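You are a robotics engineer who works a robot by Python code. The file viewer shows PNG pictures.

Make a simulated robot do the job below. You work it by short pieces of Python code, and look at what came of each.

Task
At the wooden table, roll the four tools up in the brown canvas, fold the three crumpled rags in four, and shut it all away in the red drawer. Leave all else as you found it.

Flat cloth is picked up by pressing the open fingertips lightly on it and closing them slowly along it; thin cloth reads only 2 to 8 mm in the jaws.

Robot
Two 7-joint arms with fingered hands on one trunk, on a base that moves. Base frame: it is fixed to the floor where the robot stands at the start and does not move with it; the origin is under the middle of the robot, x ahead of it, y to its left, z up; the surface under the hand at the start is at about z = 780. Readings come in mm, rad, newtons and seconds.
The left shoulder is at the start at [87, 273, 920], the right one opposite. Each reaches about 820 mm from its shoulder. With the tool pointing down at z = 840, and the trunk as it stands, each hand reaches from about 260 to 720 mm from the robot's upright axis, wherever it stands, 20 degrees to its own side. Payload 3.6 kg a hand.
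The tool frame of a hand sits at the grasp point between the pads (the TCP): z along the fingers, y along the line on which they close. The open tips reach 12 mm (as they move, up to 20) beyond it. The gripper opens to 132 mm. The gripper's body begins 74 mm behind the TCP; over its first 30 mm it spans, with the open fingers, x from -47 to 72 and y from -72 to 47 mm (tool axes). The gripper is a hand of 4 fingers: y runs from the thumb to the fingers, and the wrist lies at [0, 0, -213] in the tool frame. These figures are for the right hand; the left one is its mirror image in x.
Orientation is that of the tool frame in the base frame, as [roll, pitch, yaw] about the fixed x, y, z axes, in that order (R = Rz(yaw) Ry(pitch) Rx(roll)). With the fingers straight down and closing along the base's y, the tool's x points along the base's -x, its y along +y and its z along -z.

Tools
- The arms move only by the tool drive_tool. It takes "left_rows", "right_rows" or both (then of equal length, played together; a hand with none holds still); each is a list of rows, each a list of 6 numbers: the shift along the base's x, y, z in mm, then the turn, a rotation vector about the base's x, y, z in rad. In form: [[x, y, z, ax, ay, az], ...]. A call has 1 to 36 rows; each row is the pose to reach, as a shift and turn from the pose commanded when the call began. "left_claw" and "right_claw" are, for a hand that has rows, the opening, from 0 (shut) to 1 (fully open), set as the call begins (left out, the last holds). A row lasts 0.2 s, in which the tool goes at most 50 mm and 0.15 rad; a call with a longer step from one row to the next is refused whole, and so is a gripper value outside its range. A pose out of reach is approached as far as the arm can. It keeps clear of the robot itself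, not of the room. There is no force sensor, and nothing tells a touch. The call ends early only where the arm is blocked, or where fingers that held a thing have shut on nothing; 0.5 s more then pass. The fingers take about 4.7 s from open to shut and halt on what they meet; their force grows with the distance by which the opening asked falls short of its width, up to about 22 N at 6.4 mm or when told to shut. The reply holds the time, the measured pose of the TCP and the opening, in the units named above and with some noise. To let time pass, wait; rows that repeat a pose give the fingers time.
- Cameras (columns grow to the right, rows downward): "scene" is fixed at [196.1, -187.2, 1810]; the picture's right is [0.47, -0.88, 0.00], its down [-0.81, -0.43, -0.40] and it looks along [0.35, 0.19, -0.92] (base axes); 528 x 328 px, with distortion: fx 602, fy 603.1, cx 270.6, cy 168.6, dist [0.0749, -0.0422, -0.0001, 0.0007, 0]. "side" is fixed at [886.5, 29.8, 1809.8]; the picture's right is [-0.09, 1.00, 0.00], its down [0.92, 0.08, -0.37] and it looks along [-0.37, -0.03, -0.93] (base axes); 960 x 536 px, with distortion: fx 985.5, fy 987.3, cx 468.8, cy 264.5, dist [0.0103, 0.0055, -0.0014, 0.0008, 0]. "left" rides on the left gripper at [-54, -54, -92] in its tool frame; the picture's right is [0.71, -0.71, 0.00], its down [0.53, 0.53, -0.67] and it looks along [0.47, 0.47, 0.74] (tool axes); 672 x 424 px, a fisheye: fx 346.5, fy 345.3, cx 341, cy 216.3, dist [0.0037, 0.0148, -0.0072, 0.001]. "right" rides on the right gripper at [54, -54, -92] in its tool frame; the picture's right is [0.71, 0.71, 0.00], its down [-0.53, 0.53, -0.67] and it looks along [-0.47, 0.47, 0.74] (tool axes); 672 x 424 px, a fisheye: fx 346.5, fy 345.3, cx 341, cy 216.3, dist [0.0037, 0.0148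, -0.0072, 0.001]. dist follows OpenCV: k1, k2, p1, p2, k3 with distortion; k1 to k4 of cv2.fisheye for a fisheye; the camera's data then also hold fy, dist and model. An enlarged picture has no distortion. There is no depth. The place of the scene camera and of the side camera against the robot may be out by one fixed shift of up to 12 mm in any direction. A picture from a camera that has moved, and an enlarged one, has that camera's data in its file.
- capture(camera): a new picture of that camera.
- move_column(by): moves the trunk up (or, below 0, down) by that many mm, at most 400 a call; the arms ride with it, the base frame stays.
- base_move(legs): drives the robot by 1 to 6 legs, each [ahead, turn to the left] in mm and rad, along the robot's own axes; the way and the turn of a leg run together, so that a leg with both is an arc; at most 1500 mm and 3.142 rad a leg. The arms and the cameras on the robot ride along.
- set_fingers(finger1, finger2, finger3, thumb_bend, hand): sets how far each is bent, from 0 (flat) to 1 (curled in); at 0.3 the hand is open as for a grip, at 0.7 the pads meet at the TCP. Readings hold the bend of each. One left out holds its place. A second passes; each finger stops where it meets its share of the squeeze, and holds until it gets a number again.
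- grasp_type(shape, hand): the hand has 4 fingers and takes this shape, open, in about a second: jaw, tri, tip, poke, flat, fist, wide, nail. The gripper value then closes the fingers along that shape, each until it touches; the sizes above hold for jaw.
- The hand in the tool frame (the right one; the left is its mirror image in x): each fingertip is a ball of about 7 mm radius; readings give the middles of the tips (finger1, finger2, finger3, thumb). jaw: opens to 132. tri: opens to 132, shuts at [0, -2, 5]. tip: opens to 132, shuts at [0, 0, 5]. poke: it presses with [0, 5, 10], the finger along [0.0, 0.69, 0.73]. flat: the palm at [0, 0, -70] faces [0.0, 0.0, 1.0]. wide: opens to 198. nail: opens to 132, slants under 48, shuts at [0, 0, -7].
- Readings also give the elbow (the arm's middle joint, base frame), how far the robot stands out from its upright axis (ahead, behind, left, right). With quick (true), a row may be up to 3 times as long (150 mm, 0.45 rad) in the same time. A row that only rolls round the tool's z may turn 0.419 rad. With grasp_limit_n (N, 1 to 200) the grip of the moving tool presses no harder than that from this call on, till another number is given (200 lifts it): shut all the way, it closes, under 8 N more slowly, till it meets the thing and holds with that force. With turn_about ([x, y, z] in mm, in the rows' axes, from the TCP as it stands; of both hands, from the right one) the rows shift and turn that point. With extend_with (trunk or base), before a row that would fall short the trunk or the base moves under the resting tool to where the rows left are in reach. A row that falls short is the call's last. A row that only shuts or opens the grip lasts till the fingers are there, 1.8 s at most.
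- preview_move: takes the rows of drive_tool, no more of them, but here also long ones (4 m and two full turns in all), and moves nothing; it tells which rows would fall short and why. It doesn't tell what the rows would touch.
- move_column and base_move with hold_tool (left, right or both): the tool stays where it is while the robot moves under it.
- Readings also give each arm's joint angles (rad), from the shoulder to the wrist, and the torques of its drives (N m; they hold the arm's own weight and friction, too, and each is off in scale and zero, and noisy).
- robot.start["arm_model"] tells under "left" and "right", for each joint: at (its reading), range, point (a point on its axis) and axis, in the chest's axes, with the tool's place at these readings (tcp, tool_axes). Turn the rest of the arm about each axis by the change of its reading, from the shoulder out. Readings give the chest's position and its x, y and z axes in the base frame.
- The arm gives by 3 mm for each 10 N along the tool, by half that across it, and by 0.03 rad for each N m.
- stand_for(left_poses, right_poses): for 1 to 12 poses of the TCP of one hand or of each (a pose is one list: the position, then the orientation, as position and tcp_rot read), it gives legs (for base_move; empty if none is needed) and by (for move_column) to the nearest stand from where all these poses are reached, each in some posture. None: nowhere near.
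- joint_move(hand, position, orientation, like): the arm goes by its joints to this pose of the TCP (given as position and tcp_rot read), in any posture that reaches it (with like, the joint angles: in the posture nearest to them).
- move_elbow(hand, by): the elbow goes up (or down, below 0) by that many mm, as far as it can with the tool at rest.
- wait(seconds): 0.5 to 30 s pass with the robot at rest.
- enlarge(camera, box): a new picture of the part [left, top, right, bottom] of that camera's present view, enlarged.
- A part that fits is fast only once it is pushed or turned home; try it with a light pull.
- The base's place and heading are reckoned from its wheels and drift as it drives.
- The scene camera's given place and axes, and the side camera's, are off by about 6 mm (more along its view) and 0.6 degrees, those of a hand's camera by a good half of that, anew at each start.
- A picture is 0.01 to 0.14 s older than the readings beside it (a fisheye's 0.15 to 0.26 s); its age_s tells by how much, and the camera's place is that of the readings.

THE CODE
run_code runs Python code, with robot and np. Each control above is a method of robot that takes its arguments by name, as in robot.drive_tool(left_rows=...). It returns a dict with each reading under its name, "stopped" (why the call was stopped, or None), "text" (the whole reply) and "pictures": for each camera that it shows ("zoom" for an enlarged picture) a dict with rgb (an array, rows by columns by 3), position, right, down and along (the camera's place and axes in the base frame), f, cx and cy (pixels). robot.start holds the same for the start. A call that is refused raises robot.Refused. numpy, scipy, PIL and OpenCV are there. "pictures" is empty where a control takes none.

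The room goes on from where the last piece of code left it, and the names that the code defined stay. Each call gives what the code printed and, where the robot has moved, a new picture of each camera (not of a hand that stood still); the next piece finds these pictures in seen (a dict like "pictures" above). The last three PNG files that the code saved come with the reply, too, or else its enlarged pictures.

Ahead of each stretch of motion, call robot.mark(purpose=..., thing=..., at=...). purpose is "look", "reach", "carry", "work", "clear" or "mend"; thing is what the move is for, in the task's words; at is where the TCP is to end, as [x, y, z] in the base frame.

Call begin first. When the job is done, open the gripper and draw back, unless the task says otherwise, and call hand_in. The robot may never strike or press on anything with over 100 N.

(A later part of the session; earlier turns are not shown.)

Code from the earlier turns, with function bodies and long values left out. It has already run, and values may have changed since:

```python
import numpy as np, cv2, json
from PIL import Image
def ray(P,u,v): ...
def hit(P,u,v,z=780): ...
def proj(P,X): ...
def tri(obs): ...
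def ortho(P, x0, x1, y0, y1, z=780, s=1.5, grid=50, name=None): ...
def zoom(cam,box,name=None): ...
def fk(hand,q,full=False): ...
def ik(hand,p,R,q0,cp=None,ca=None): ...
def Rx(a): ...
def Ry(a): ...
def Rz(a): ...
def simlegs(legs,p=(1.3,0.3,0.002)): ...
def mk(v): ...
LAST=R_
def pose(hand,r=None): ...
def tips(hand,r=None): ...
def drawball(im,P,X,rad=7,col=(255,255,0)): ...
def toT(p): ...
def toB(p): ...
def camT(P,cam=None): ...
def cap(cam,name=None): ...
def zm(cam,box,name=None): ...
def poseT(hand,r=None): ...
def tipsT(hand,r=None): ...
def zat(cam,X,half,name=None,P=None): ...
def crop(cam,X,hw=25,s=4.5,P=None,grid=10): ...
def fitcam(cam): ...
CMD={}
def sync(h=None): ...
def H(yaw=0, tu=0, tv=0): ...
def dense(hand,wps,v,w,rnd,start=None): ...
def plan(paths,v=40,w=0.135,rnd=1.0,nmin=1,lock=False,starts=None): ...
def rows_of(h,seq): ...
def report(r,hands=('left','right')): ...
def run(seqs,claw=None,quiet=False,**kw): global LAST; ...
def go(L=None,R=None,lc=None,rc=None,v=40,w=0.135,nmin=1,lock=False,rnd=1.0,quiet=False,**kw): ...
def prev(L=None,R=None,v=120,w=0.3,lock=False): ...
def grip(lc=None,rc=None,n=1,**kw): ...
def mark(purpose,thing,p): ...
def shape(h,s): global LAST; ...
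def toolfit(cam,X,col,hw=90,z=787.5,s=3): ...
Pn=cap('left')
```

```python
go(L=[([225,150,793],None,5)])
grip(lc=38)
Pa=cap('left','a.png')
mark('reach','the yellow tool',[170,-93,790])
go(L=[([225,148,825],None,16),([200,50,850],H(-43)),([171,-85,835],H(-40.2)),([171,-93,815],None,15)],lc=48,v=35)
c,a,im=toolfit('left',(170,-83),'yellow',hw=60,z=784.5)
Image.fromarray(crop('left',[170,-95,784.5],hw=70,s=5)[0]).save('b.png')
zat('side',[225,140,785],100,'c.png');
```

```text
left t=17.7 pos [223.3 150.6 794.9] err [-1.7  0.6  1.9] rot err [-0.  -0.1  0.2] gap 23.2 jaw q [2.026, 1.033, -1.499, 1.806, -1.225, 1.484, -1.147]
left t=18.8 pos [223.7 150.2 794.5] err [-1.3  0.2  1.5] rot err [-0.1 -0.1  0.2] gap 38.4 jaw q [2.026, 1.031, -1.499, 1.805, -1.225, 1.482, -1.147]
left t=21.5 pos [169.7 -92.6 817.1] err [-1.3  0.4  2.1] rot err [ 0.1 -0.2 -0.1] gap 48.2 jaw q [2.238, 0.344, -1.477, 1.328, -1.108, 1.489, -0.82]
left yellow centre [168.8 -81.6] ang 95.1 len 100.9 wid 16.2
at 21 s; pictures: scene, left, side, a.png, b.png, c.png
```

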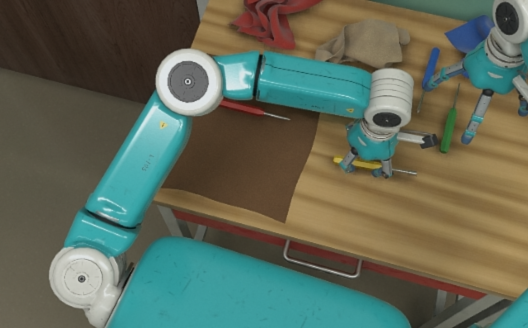

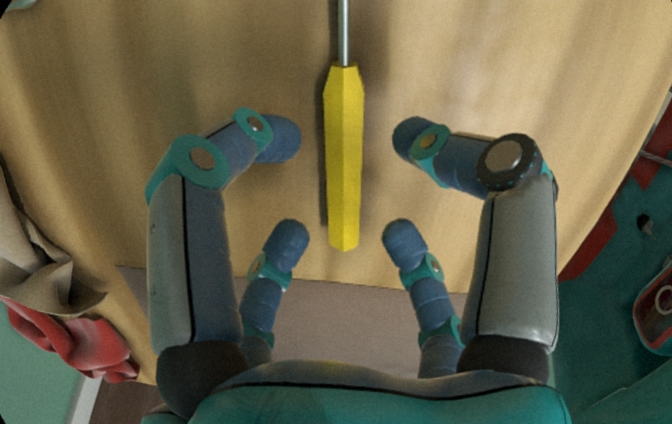

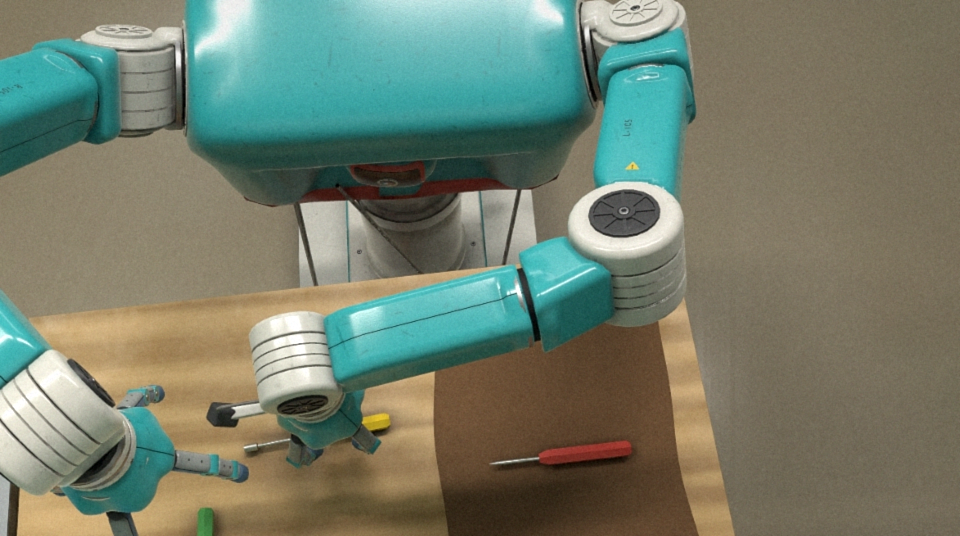

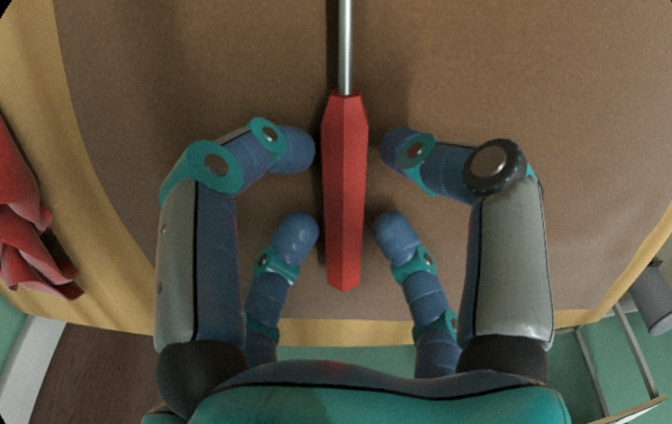

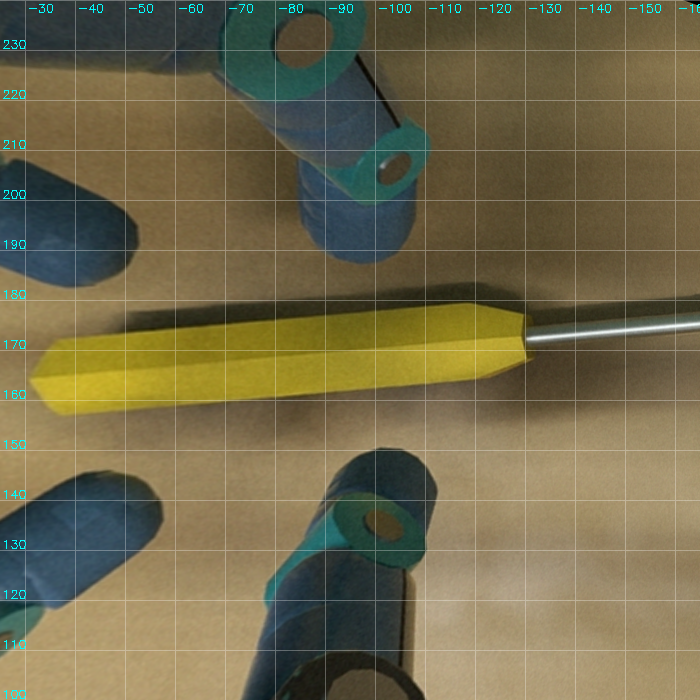

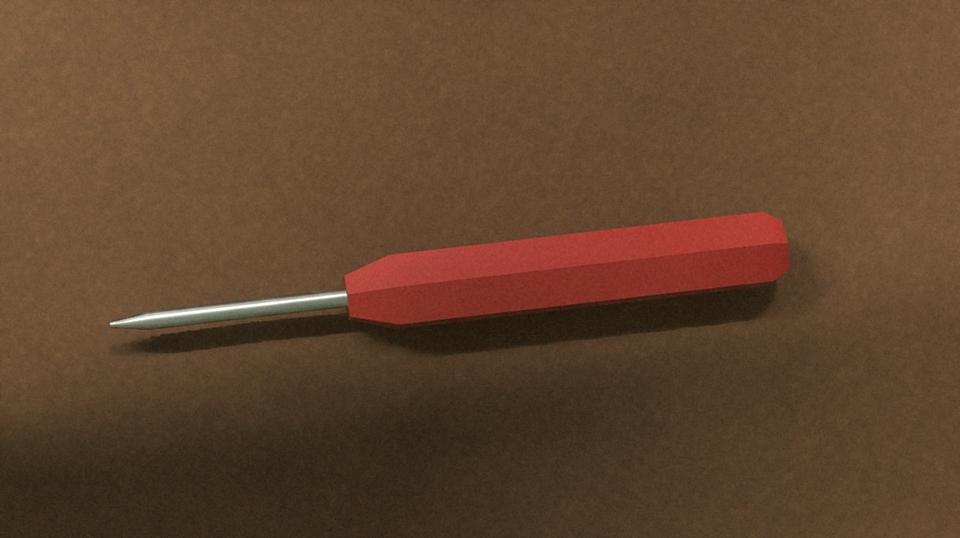

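```python
go(L=[([171,-92,788.5],None,10)])
grip(lc=0,grasp_limit_n=12)
mark('carry','the yellow tool onto the brown canvas',[209,150,805])
go(L=[([171,-91,815],None,12),([185,-20,845],H(-43)),([205,125,840],H(-45)),([209,150,818],None,18)],v=35)
print(LAST['left_fingertips'])
Image.fromarray(crop('left',[218,130,786],hw=60,s=6)[0]).save('a.png')
zat('side',[225,140,785],100,'c.png');
```

```text
left t=22.3 pos [169.9 -92.4 791.1] err [-1.1 -0.4  2.6] rot err [-0.  -0.1 -0.1] gap 48.2 jaw q [2.199, 0.337, -1.499, 1.363, -1.143, 1.445, -0.801]
left t=24.1 pos [169.7 -91.5 790.6] err [-1.3  0.5  2.1] rot err [-0.  -0.1 -0.1] gap 23.6 jaw q [2.199, 0.34, -1.499, 1.368, -1.143, 1.442, -0.799]
left t=26.8 pos [208.  150.4 819.9] err [-1.   0.4  1.9] rot err [-0.1 -0.2  0.2] gap 23.6 jaw q [2.08, 1.063, -1.482, 1.845, -1.175, 1.515, -1.119]
[[-18.1, 1.0, 5.1], [0.8, 16.9, 3.7], [17.4, -0.3, 4.1], [-0.7, -16.9, 4.7]]
at 27 s; pictures: scene, left, side, a.png, c.png
```

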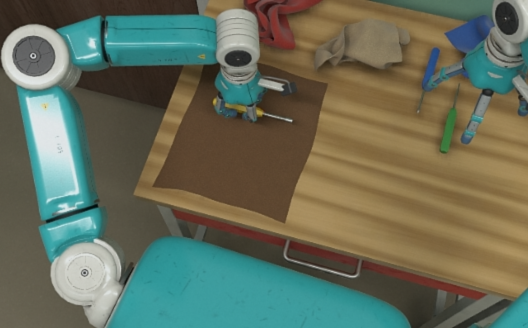

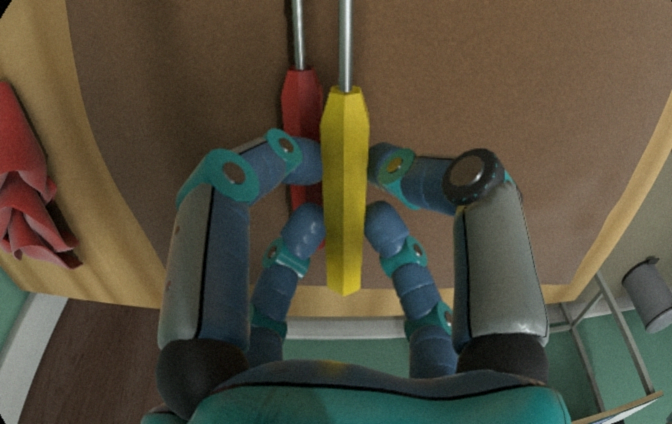

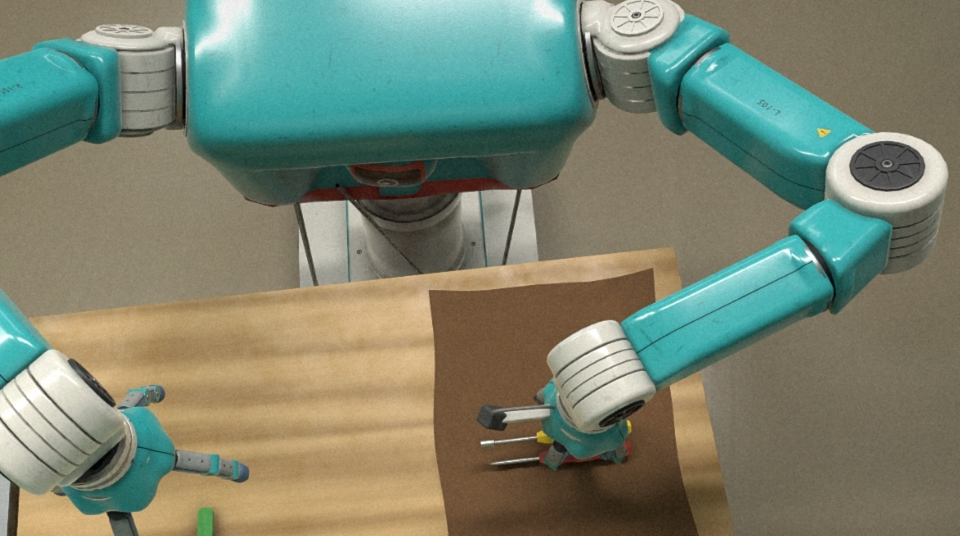

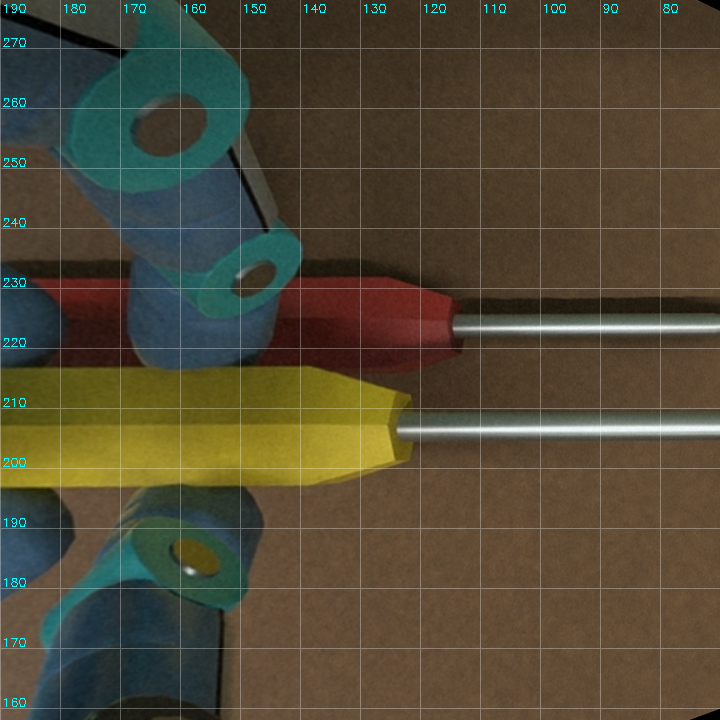

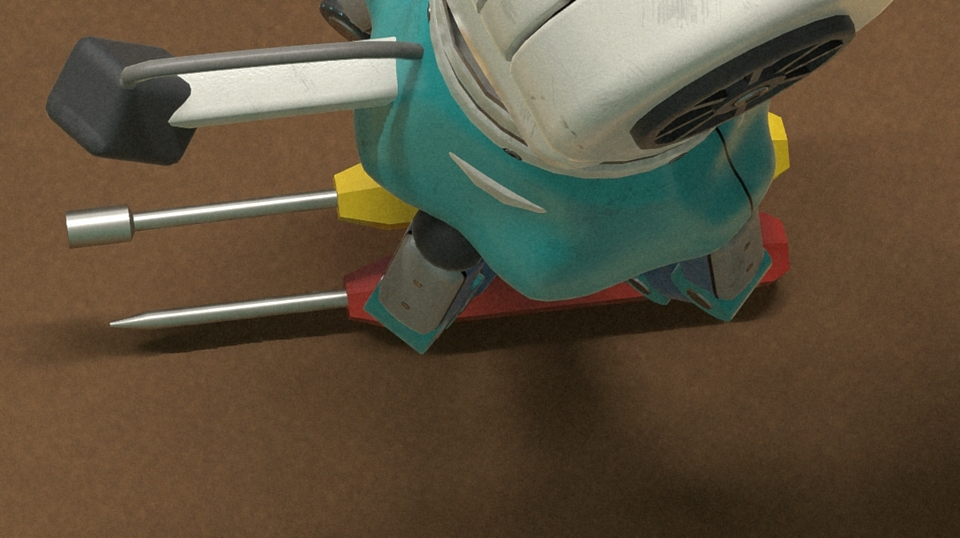

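```python
go(L=[([210,149,804.5],None,7)])
grip(lc=34)
Pa=cap('left','a.png')
mark('reach','the green tool',[298,-230,790])
go(L=[([212,152,835],None,16),([255,250,870],H(-25)),([285,330,880],H(0))],R=[([290,-230,870],H(-40)),([298,-230,820],H(-47),20)],rc=48,v=30,nmin=14)
c,a,im=toolfit('right',(288,-230),'green',hw=60,z=785)
print(LAST['right_fingertips'])
Image.fromarray(crop('right',[298,-230,785],hw=70,s=5)[0]).save('b.png')
zat('side',[215,140,785],100,'c.png');
```

```text
left t=27.7 pos [208.8 149.  807.6] err [-1.2  0.   3.1] rot err [-0.1 -0.3  0.2] gap 24.0 jaw q [2.058, 1.054, -1.489, 1.854, -1.199, 1.492, -1.11]
left t=29.0 pos [208.7 149.  807.5] err [-1.3 -0.   3. ] rot err [-0.1 -0.2  0.2] gap 35.8 jaw q [2.058, 1.054, -1.489, 1.854, -1.199, 1.494, -1.11]
left t=33.3 pos [284.2 329.1 882.6] err [-0.8 -0.9  2.6] rot err [-0.  -0.1 -0. ] gap 33.8 jaw q [2.098, 1.307, -1.543, 1.454, -1.182, 1.721, -0.941]
right t=33.3 pos [ 297.2 -229.8  821.7] err [-0.8  0.2  1.7] rot err [-0.1 -0.  -0. ] gap 47.8 jaw q [2.358, 0.906, -2.103, 1.386, 2.29, -1.314, -0.124]
right green centre [ 291.1 -232.6] ang 178.1 len 101.3 wid 15.7
[[30.2, 0.3, 4.9], [0.7, 30.1, 5.2], [-31.1, -0.2, 4.1], [0.2, -31.2, 5.1]]
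at 33 s; pictures: scene, right, left, side, a.png, b.png, c.png
```

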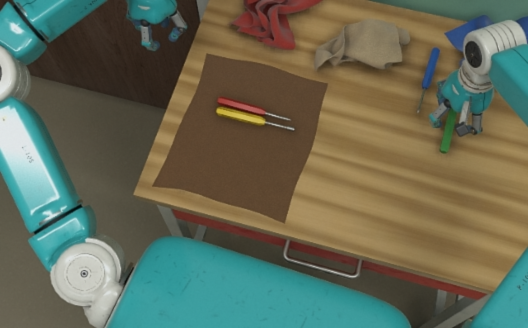

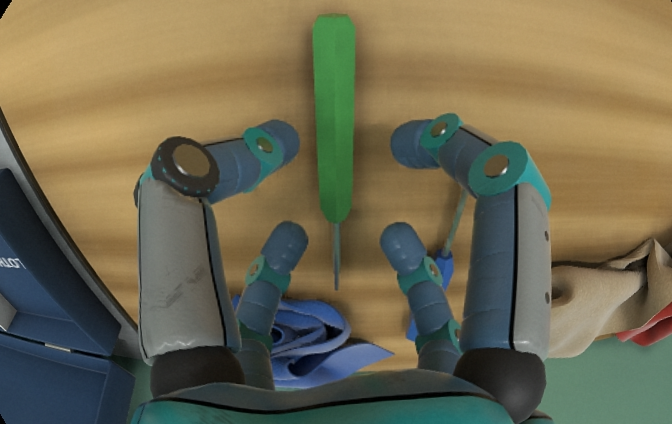

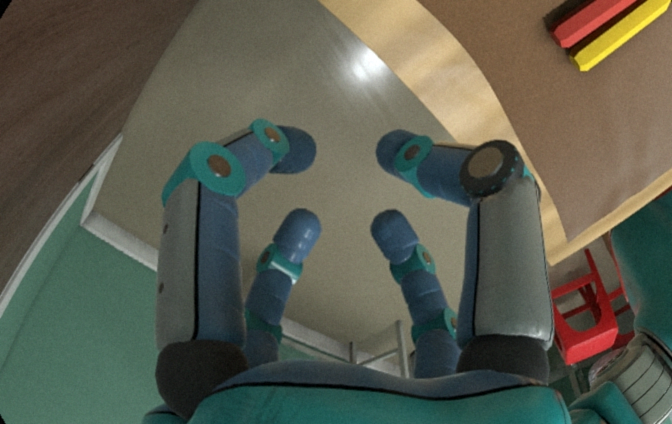

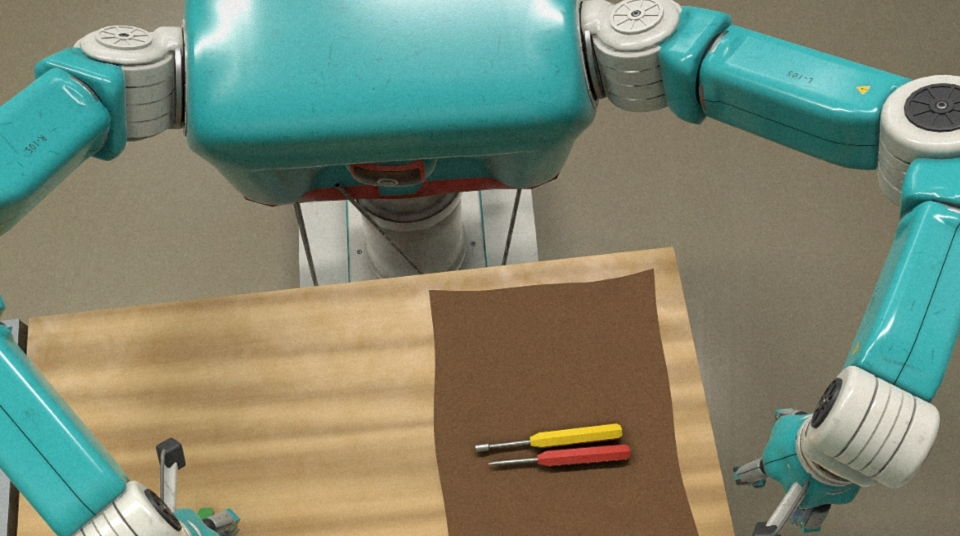

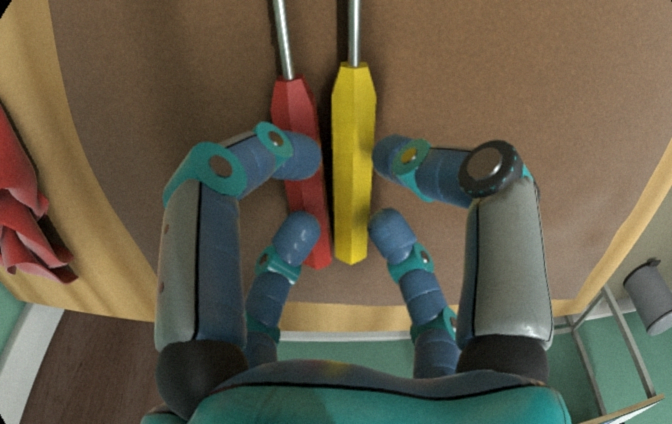

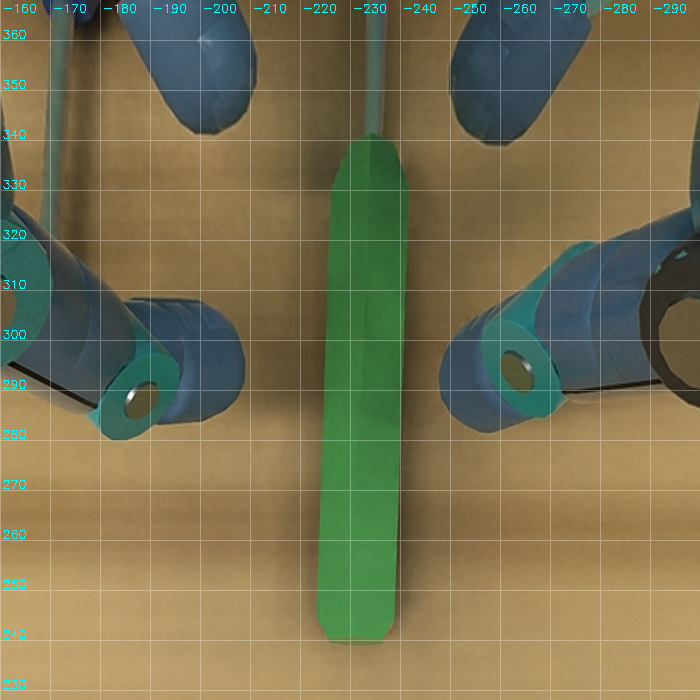

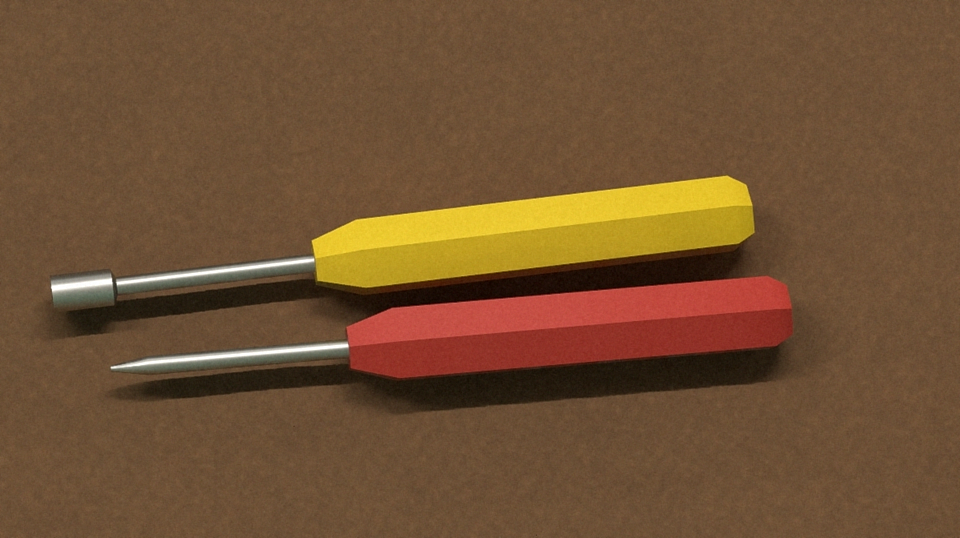

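```python
go(R=[([301,-234,805],None,10),([301,-234,789],None,8)])
grip(rc=0,grasp_limit_n=12)
Pa=cap('right','a.png')
mark('carry','the green tool onto the brown canvas',[226,148,808])
go(R=[([300,-232,815],None,12),([275,-150,860],H(-68)),([230,100,855],H(-130)),([222,148,830],H(-135),18)],v=35)
print(LAST['right_fingertips'])
Image.fromarray(crop('right',[218,160,786],hw=60,s=6)[0]).save('b.png')
zat('side',[215,140,785],100,'c.png');
```

```text
right t=34.6 pos [ 300.1 -233.8  791.8] err [-0.9  0.2  2.8] rot err [-0.1 -0.  -0. ] gap 47.8 jaw q [2.325, 0.897, -2.136, 1.408, 2.279, -1.241, -0.126]
right t=36.3 pos [ 299.6 -234.3  791.1] err [-1.4 -0.3  2.1] rot err [-0.1 -0.  -0. ] gap 24.4 jaw q [2.325, 0.899, -2.136, 1.41, 2.279, -1.241, -0.126]
right t=39.4 pos [233.4  75.9 857.7] err [ 11.4 -72.1  27.7] rot err [-0.   0.3 11.2] gap 24.2 jaw q [2.449, 0.195, -1.866, 0.885, 2.459, -1.487, 1.576]
[[17.7, 0.0, 5.0], [0.4, 17.7, 3.2], [-17.3, -0.4, 4.1], [-0.3, -17.3, 4.3]]
at 39 s; pictures: scene, right, side, a.png, b.png, c.png
```

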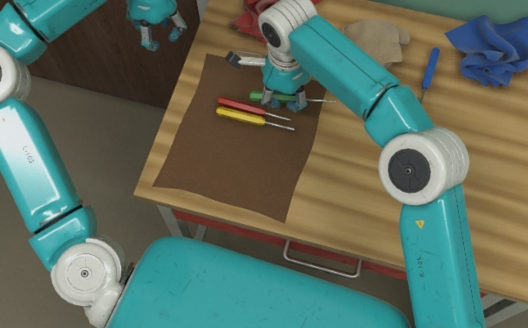

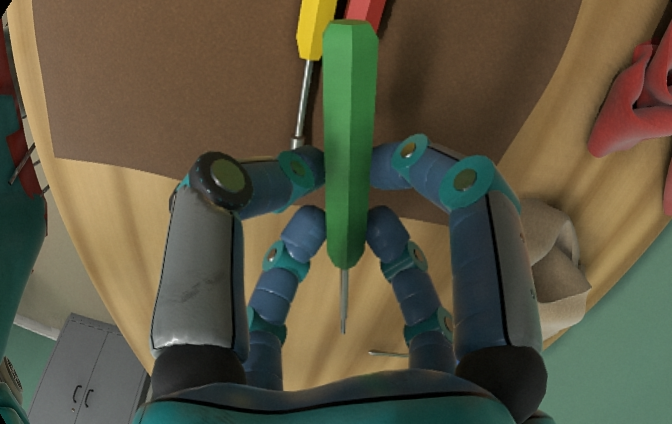

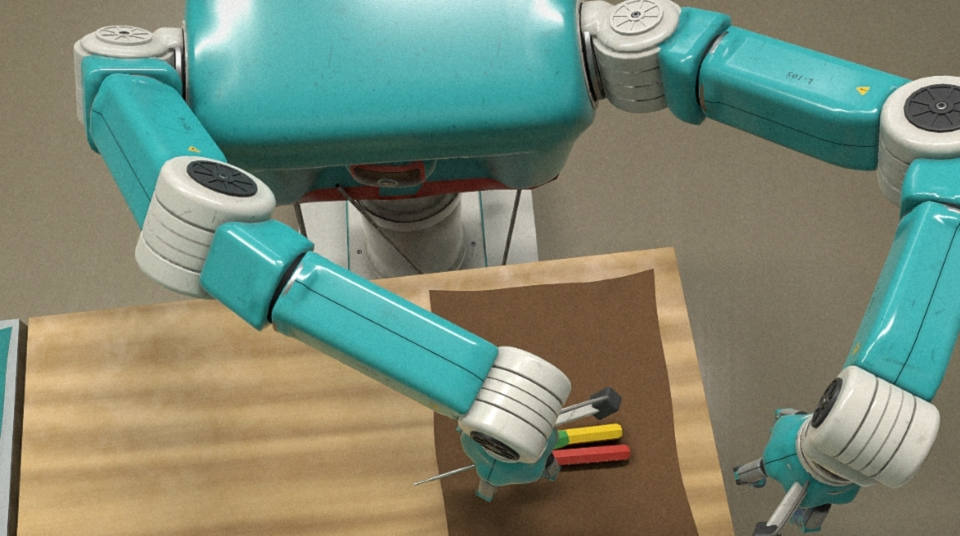

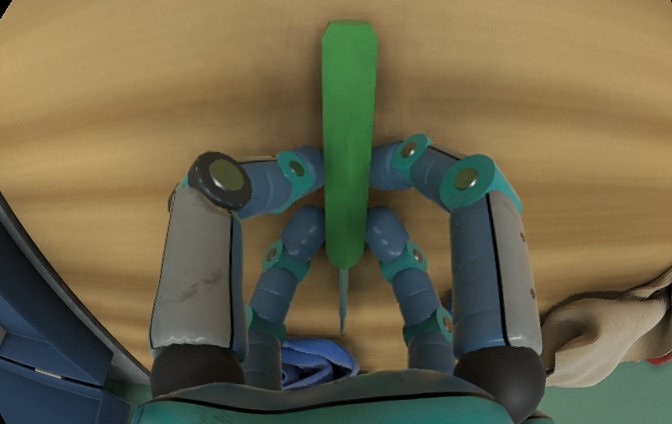

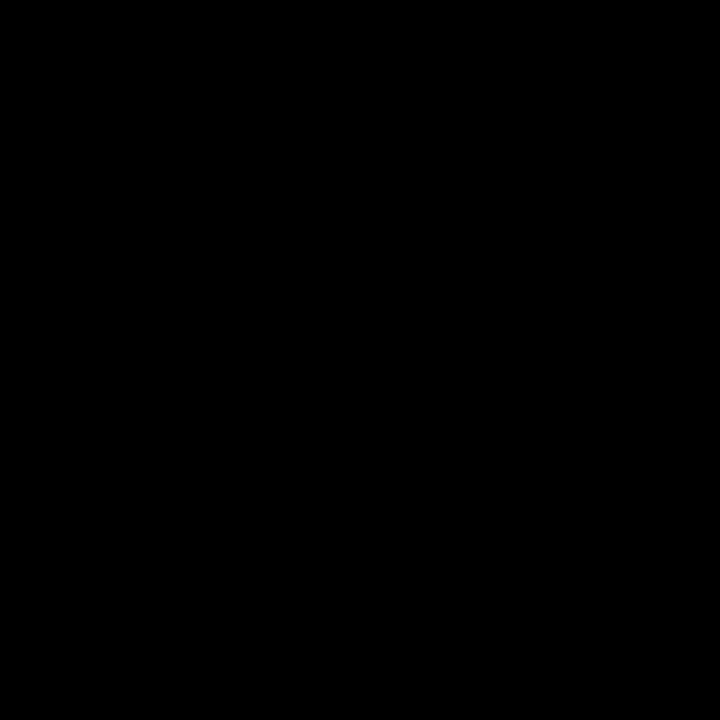

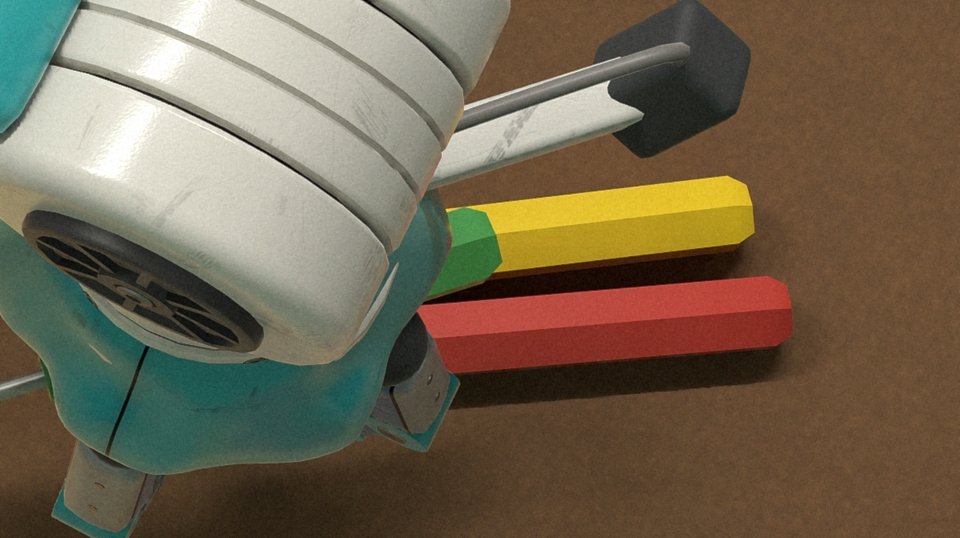

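```python
print(LAST['text'])
old=CMD['right'];sync('right')
r=robot.preview_move(right_rows=[[0,0,0,0,0,0]]);print(r['text'],tips('right').round())
prev(R=[([222,148,830],H(-135))],v=30)
prev(R=[([222,148,830],H(-135,0,15))],v=30)
prev(R=[([228,120,835],H(-135)),([226,148,808],H(-135))],v=30)
```

```text
time_s: 39.4
left_position: [703.9, 308.4, 882.0]
left_tcp_rot: [-3.141, 0.004, -2.936]
left_finger_gap: 33.8
left_shape: jaw
left_bend: [0.59, 0.6, 0.6, 0.6]
left_fingertips: [[-24.3, -0.2, 5.8], [0.5, 22.2, 5.5], [23.7, 0.1, 5.2], [0.0, -24.3, 4.7]]
left_joint angles: [2.101, 1.309, -1.543, 1.456, -1.18, 1.723, -0.941]
left_joint torques: [11.54, 1.09, 5.63, -1.81, 0.04, -0.07, 0.0]
left_elbow: [433.0, 399.0, 1042.1]
right_position: [706.3, 49.3, 857.7]
right_tcp_rot: [-3.138, 0.004, 1.187]
right_finger_gap: 24.2
right_shape: jaw
right_bend: [0.64, 0.64, 0.64, 0.63]
right_fingertips: [[17.7, 0.0, 5.0], [0.4, 17.7, 3.2], [-17.3, -0.4, 4.1], [-0.3, -17.3, 4.3]]
right_joint angles: [2.449, 0.195, -1.866, 0.885, 2.459, -1.487, 1.576]
right_joint torques: [14.17, 9.92, 1.92, -3.22, -0.01, 0.14, 0.04]
right_elbow: [581.9, -212.9, 1075.0]
right hand out of reach, approached as far as the arm can: row 13 (row 13: the arm would meet the robot's body; short by 24.0 mm and 0.105 rad)
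right joints allow a turn about the tool's z of: [0.175, -1.222]
trunk travel left (down, up): [-172.0, 504.0]
robot x, y, heading: [234.3, -126.3, 0.172]
stands out: [620.0, 260.0, 560.0, 350.0]
chest position: [280.2, -116.6, 894.2]
chest axes: [[0.9607, 0.1665, -0.2221], [-0.1708, 0.9853, -0.0003], [0.2188, 0.0382, 0.975]]
every row is in reach
right fingertips at the last pose, as now bent (base frame): [[713.0, 65.0, 852.0], [723.0, 42.0, 853.0], [700.0, 33.0, 853.0], [691.0, 55.0, 852.0]] [[713.  66. 853.]
 [723.  43. 854.]
 [699.  33. 854.]
 [690.  55. 853.]]
3 rows: right hand would fall short: row 1, 2, 3 (row 1: the arm would meet the robot's body; short by 26.0 mm and 0.07 rad; no clear posture reaches the last pose from here; it does with the base 200.0 mm ahead and 0.0 to the left and the trunk moved by -150.0; it does with the tool turned by [0.506, 0.105, 0.0] rad about the base axes; with extend_with the robot looks for a place from which the rows are in reach)
3 rows: right hand would fall short: row 1, 2, 3 (row 1: the arm would meet the robot's body; short by 23.0 mm and 0.087 rad; the last pose is in reach with the trunk moved by -50.0 mm; with extend_with the robot looks for a place from which the rows are in reach)
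3 rows: right hand would fall short: row 1, 2, 3 (row 1: the arm would meet the robot's body; short by 30.0 mm and 0.122 rad; no clear posture reaches the last pose from here; it does with the base 200.0 mm ahead and 0.0 to the left and the trunk moved by -150.0; it does with the tool turned by [0.506, 0.105, 0.0] rad about the base axes; with extend_with the robot looks for a place from which the rows are in reach)
at 39 s; pictures: scene, side
```

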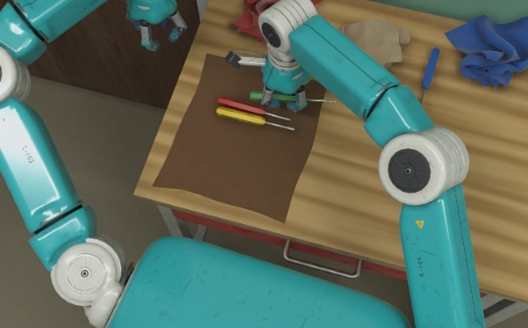

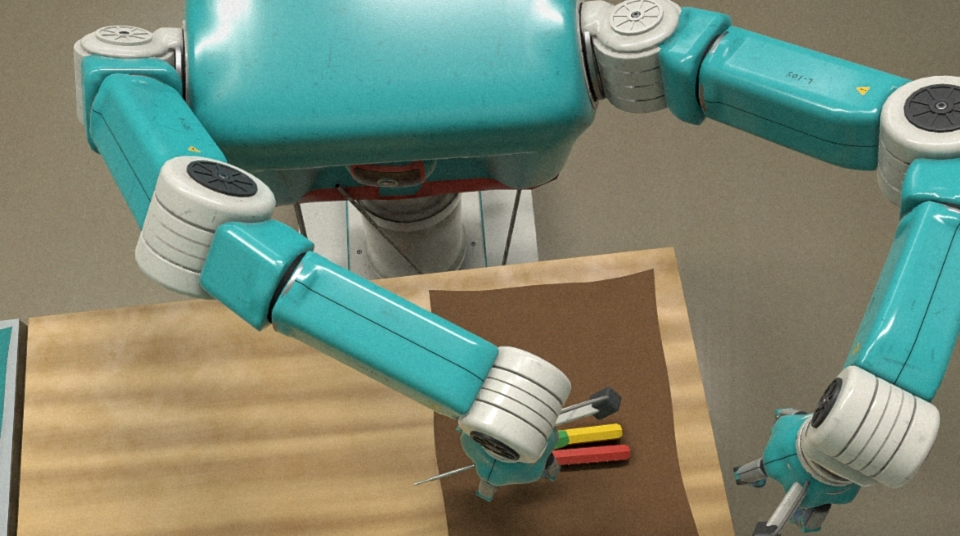

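```python
def isshort(r):return [(k,r[k]) for k in r if 'out of reach' in k or 'short' in k or 'block' in k]
def run(seqs,claw=None,quiet=False,check=True,**kw):
    global LAST
    n=len(next(iter(seqs.values())));i=0
    if check and n>1:
        st=int(np.ceil(n/36));idx=list(range(n-1,-1,-st))[::-1]
        r=robot.preview_move(**{h+'_rows':rows_of(h,[s[j] for j in idx]) for h,s in seqs.items()})
        if isshort(r):raise RuntimeError('preview (%d rows): %s'%(len(idx),isshort(r)))
    while i<n:
        m=n-i if n-i<=36 else min(36,(n-i+1)//2);a={}
        for h,s in seqs.items():
            a[h+'_rows']=rows_of(h,s[i:i+m])
            if claw and h in claw and i==0 and claw[h] is not None:a[h+'_claw']=float(np.clip(claw[h]/132,0,1))
        LAST=robot.drive_tool(**a,**kw)
        for h,s in seqs.items():CMD[h]=s[i+m-1]
        if LAST['stopped'] or isshort(LAST):
            print(LAST['stopped'],isshort(LAST));report(LAST,seqs.keys())
            for h in seqs:sync(h)
            raise RuntimeError('stopped')
        i+=m
    if not quiet:report(LAST,seqs.keys())
    return LAST
mark('carry','the green tool onto the brown canvas',[226,148,808])
LAST=robot.base_move(legs=[[0,0.19]]);sync();report(LAST);print(LAST['robot x, y, heading'])
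prev(R=[([222,148,830],H(-135)),([226,148,808],H(-135))],v=20)
```

```text
left t=41.1 pos [213.3 416.2 881.8] err [0. 0. 0.] rot err [0. 0. 0.] gap 33.8 jaw q [2.1, 1.309, -1.543, 1.456, -1.182, 1.723, -0.941]
right t=41.1 pos [211.6 155.9 857.4] err [0. 0. 0.] rot err [0. 0. 0.] gap 24.4 jaw q [2.447, 0.197, -1.866, 0.888, 2.456, -1.485, 1.574]
[236.1, -136.1, 0.359]
3 rows: every row is in reach
at 41 s; pictures: scene, right, left, side
```

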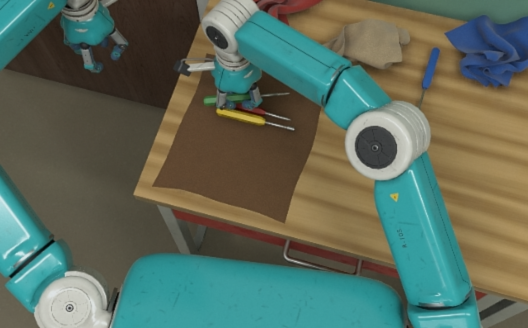

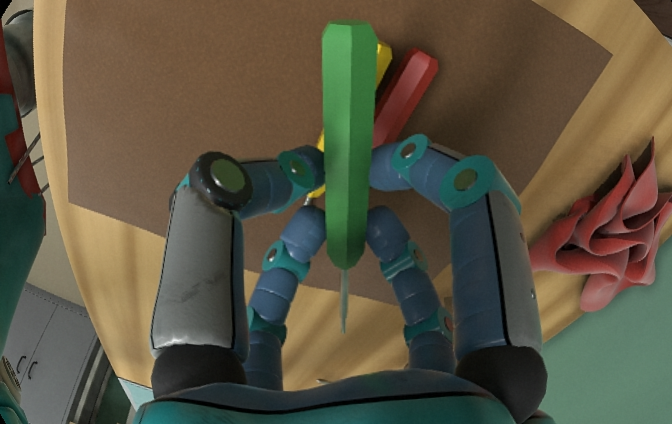

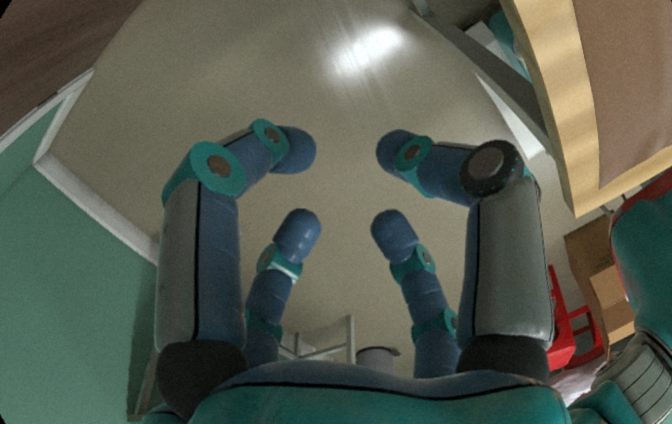

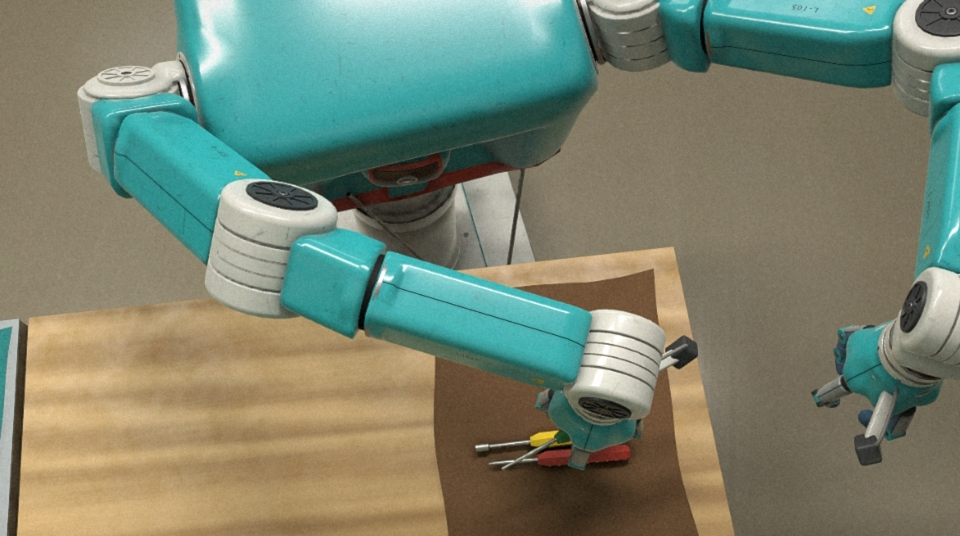

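```python
Pr=cap('right')
Image.fromarray(crop('right',[215,170,786],hw=60,s=6,P=Pr)[0]).save('a.png')
Image.fromarray(np.hstack([crop('right',X,hw=25,s=6,P=Pr)[0] for X in([30,16,779],[328,9,779],[328,262,779])])).save('b.png')
toolfit('side',(226,160),'red',hw=60,z=786);toolfit('scene',(208,155),'yellow',hw=60,z=786);
Image.fromarray(crop('side',[215,170,786],hw=60,s=6)[0]).save('c.png')
```

```text
side red centre [231.3 180.8] ang 94.2 len 46.3 wid 16.0
scene yellow centre [211.5 152.1] ang 91.7 len 96.4 wid 20.9
at 41 s; pictures: a.png, b.png, c.png
```

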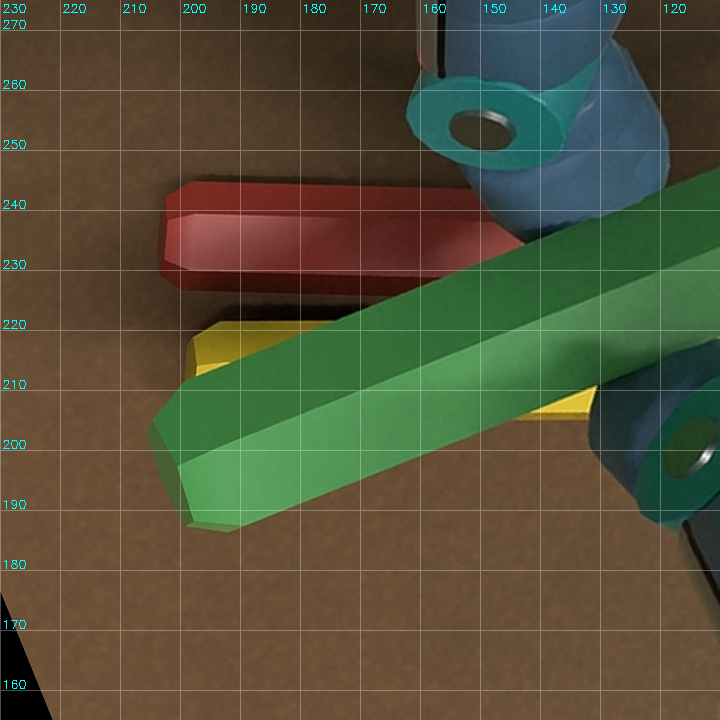

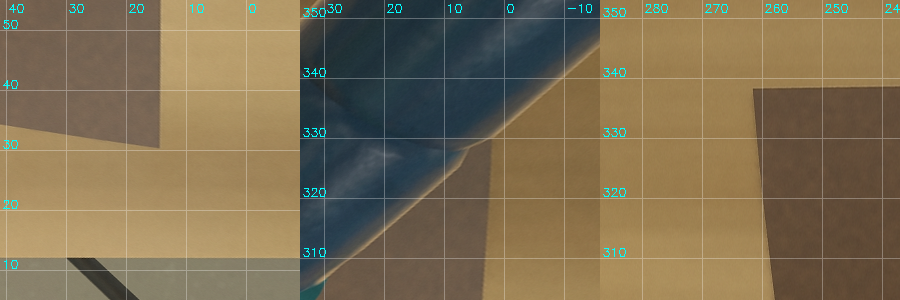

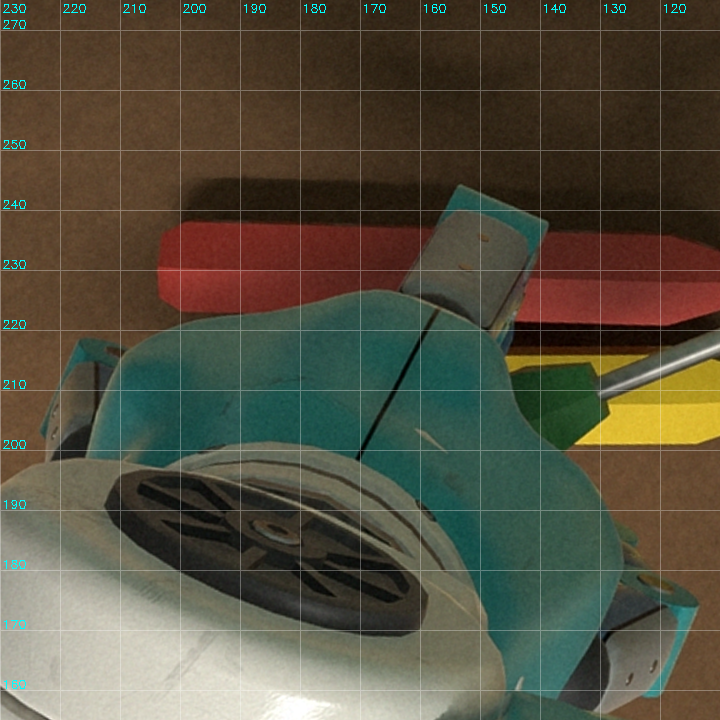

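```python
go(R=[([222,147,830],H(-133)),([223,145,814],H(-135.5),10)],v=14)
Pa=cap('right','a.png')
Image.fromarray(crop('right',[224,170,790],hw=50,s=7)[0]).save('b.png')
zat('side',[215,140,785],100,'c.png');
```

```text
right t=42.6 pos [223.1 145.2 813.9] err [ 0.1  0.2 -0.1] rot err [ 0.1 -0.   0. ] gap 24.4 jaw q [2.389, 0.234, -1.888, 0.998, 2.407, -1.375, 1.99]
at 43 s; pictures: scene, right, side, a.png, b.png, c.png
```

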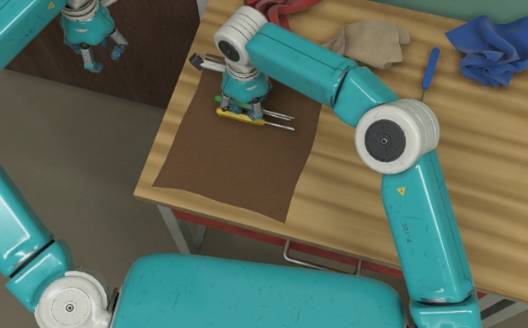

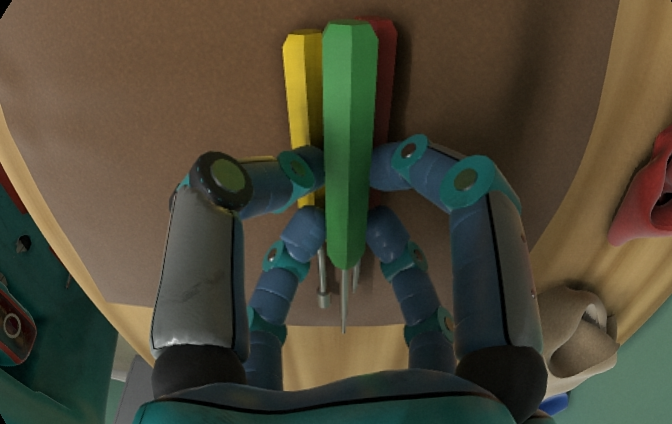

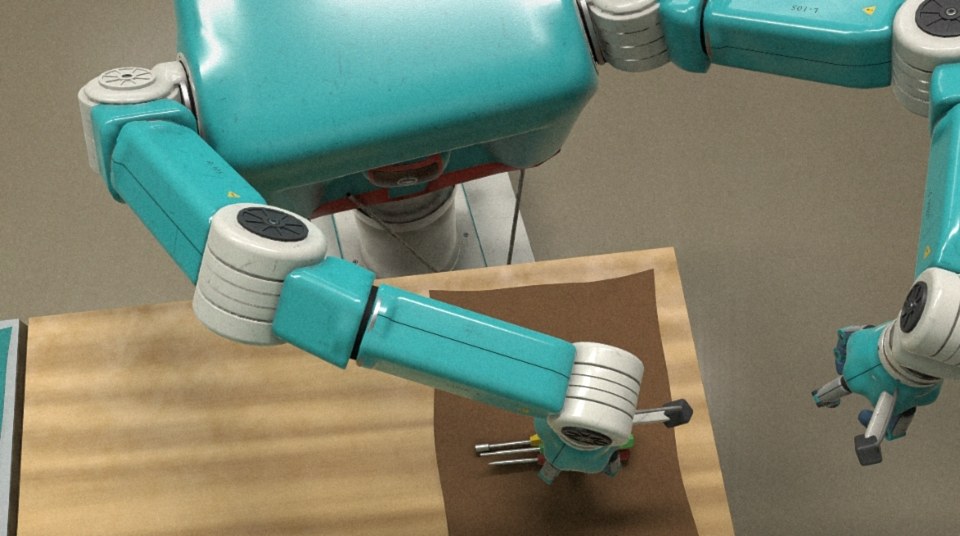

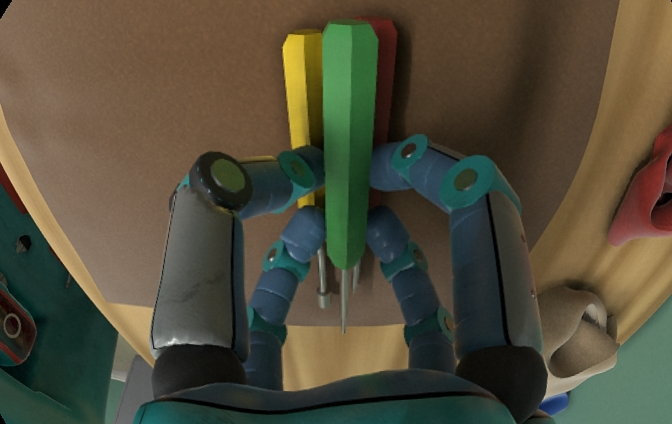

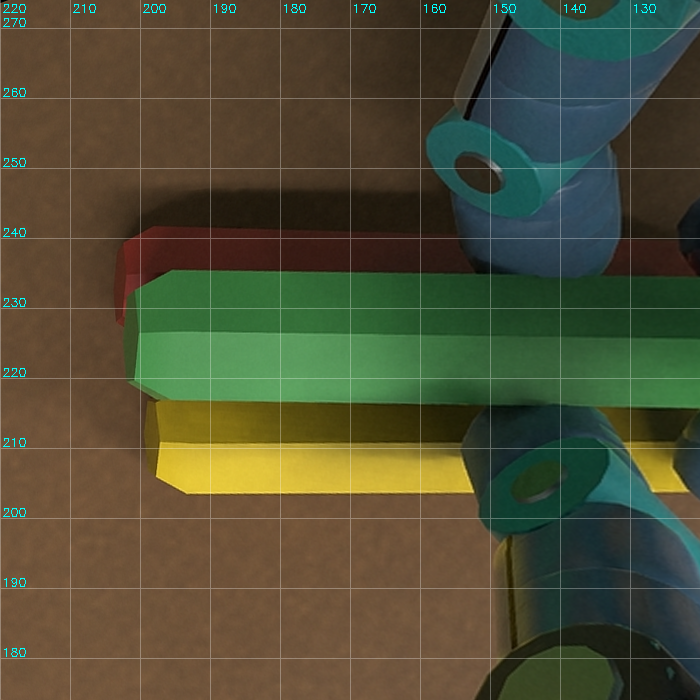

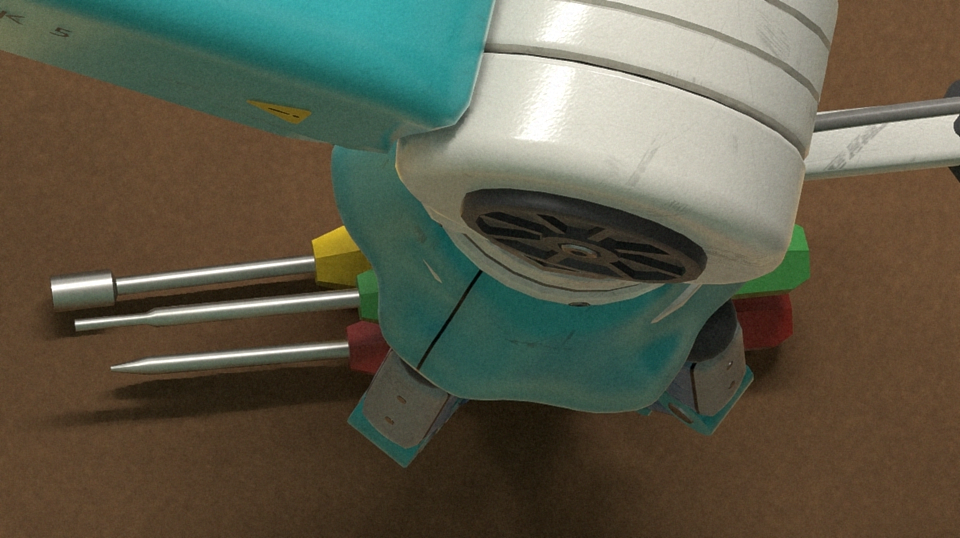

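```python
go(R=[([220.3,145,807],None,4)])
grip(rc=34)
Pa=cap('right','a.png')
mark('reach','the blue tool',[404,-174,790])
go(R=[([221,143,835],None,16),([260,60,865],H(-118)),([380,-150,855],H(-58)),([402,-174,822],H(-48.5),20)],rc=48,v=35)
c,a,im=toolfit('right',(414,-174),'blue',hw=60,z=785)
Image.fromarray(crop('right',[404,-174,785],hw=70,s=5)[0]).save('b.png')
zat('side',[215,140,785],100,'c.png');
```

```text
right t=43.5 pos [220.2 145.6 808.9] err [-0.1  0.6  1.9] rot err [ 0.2 -0.1  0. ] gap 24.4 jaw q [2.386, 0.237, -1.887, 1.021, 2.4, -1.358, 2.004]
right t=44.8 pos [220.  145.7 808.7] err [-0.3  0.7  1.7] rot err [ 0.2 -0.1  0. ] gap 34.6 jaw q [2.386, 0.236, -1.887, 1.021, 2.402, -1.358, 2.004]
right t=48.7 pos [ 401.7 -173.4  821.7] err [-0.3  0.6 -0.3] rot err [ 0.2  0.3 -0.1] gap 48.2 jaw q [2.089, 0.873, -1.772, 0.974, 2.068, -1.559, -0.101]
right blue centre [ 418.1 -175.6] ang 176.5 len 102.6 wid 15.3
at 49 s; pictures: scene, right, side, a.png, b.png, c.png
```

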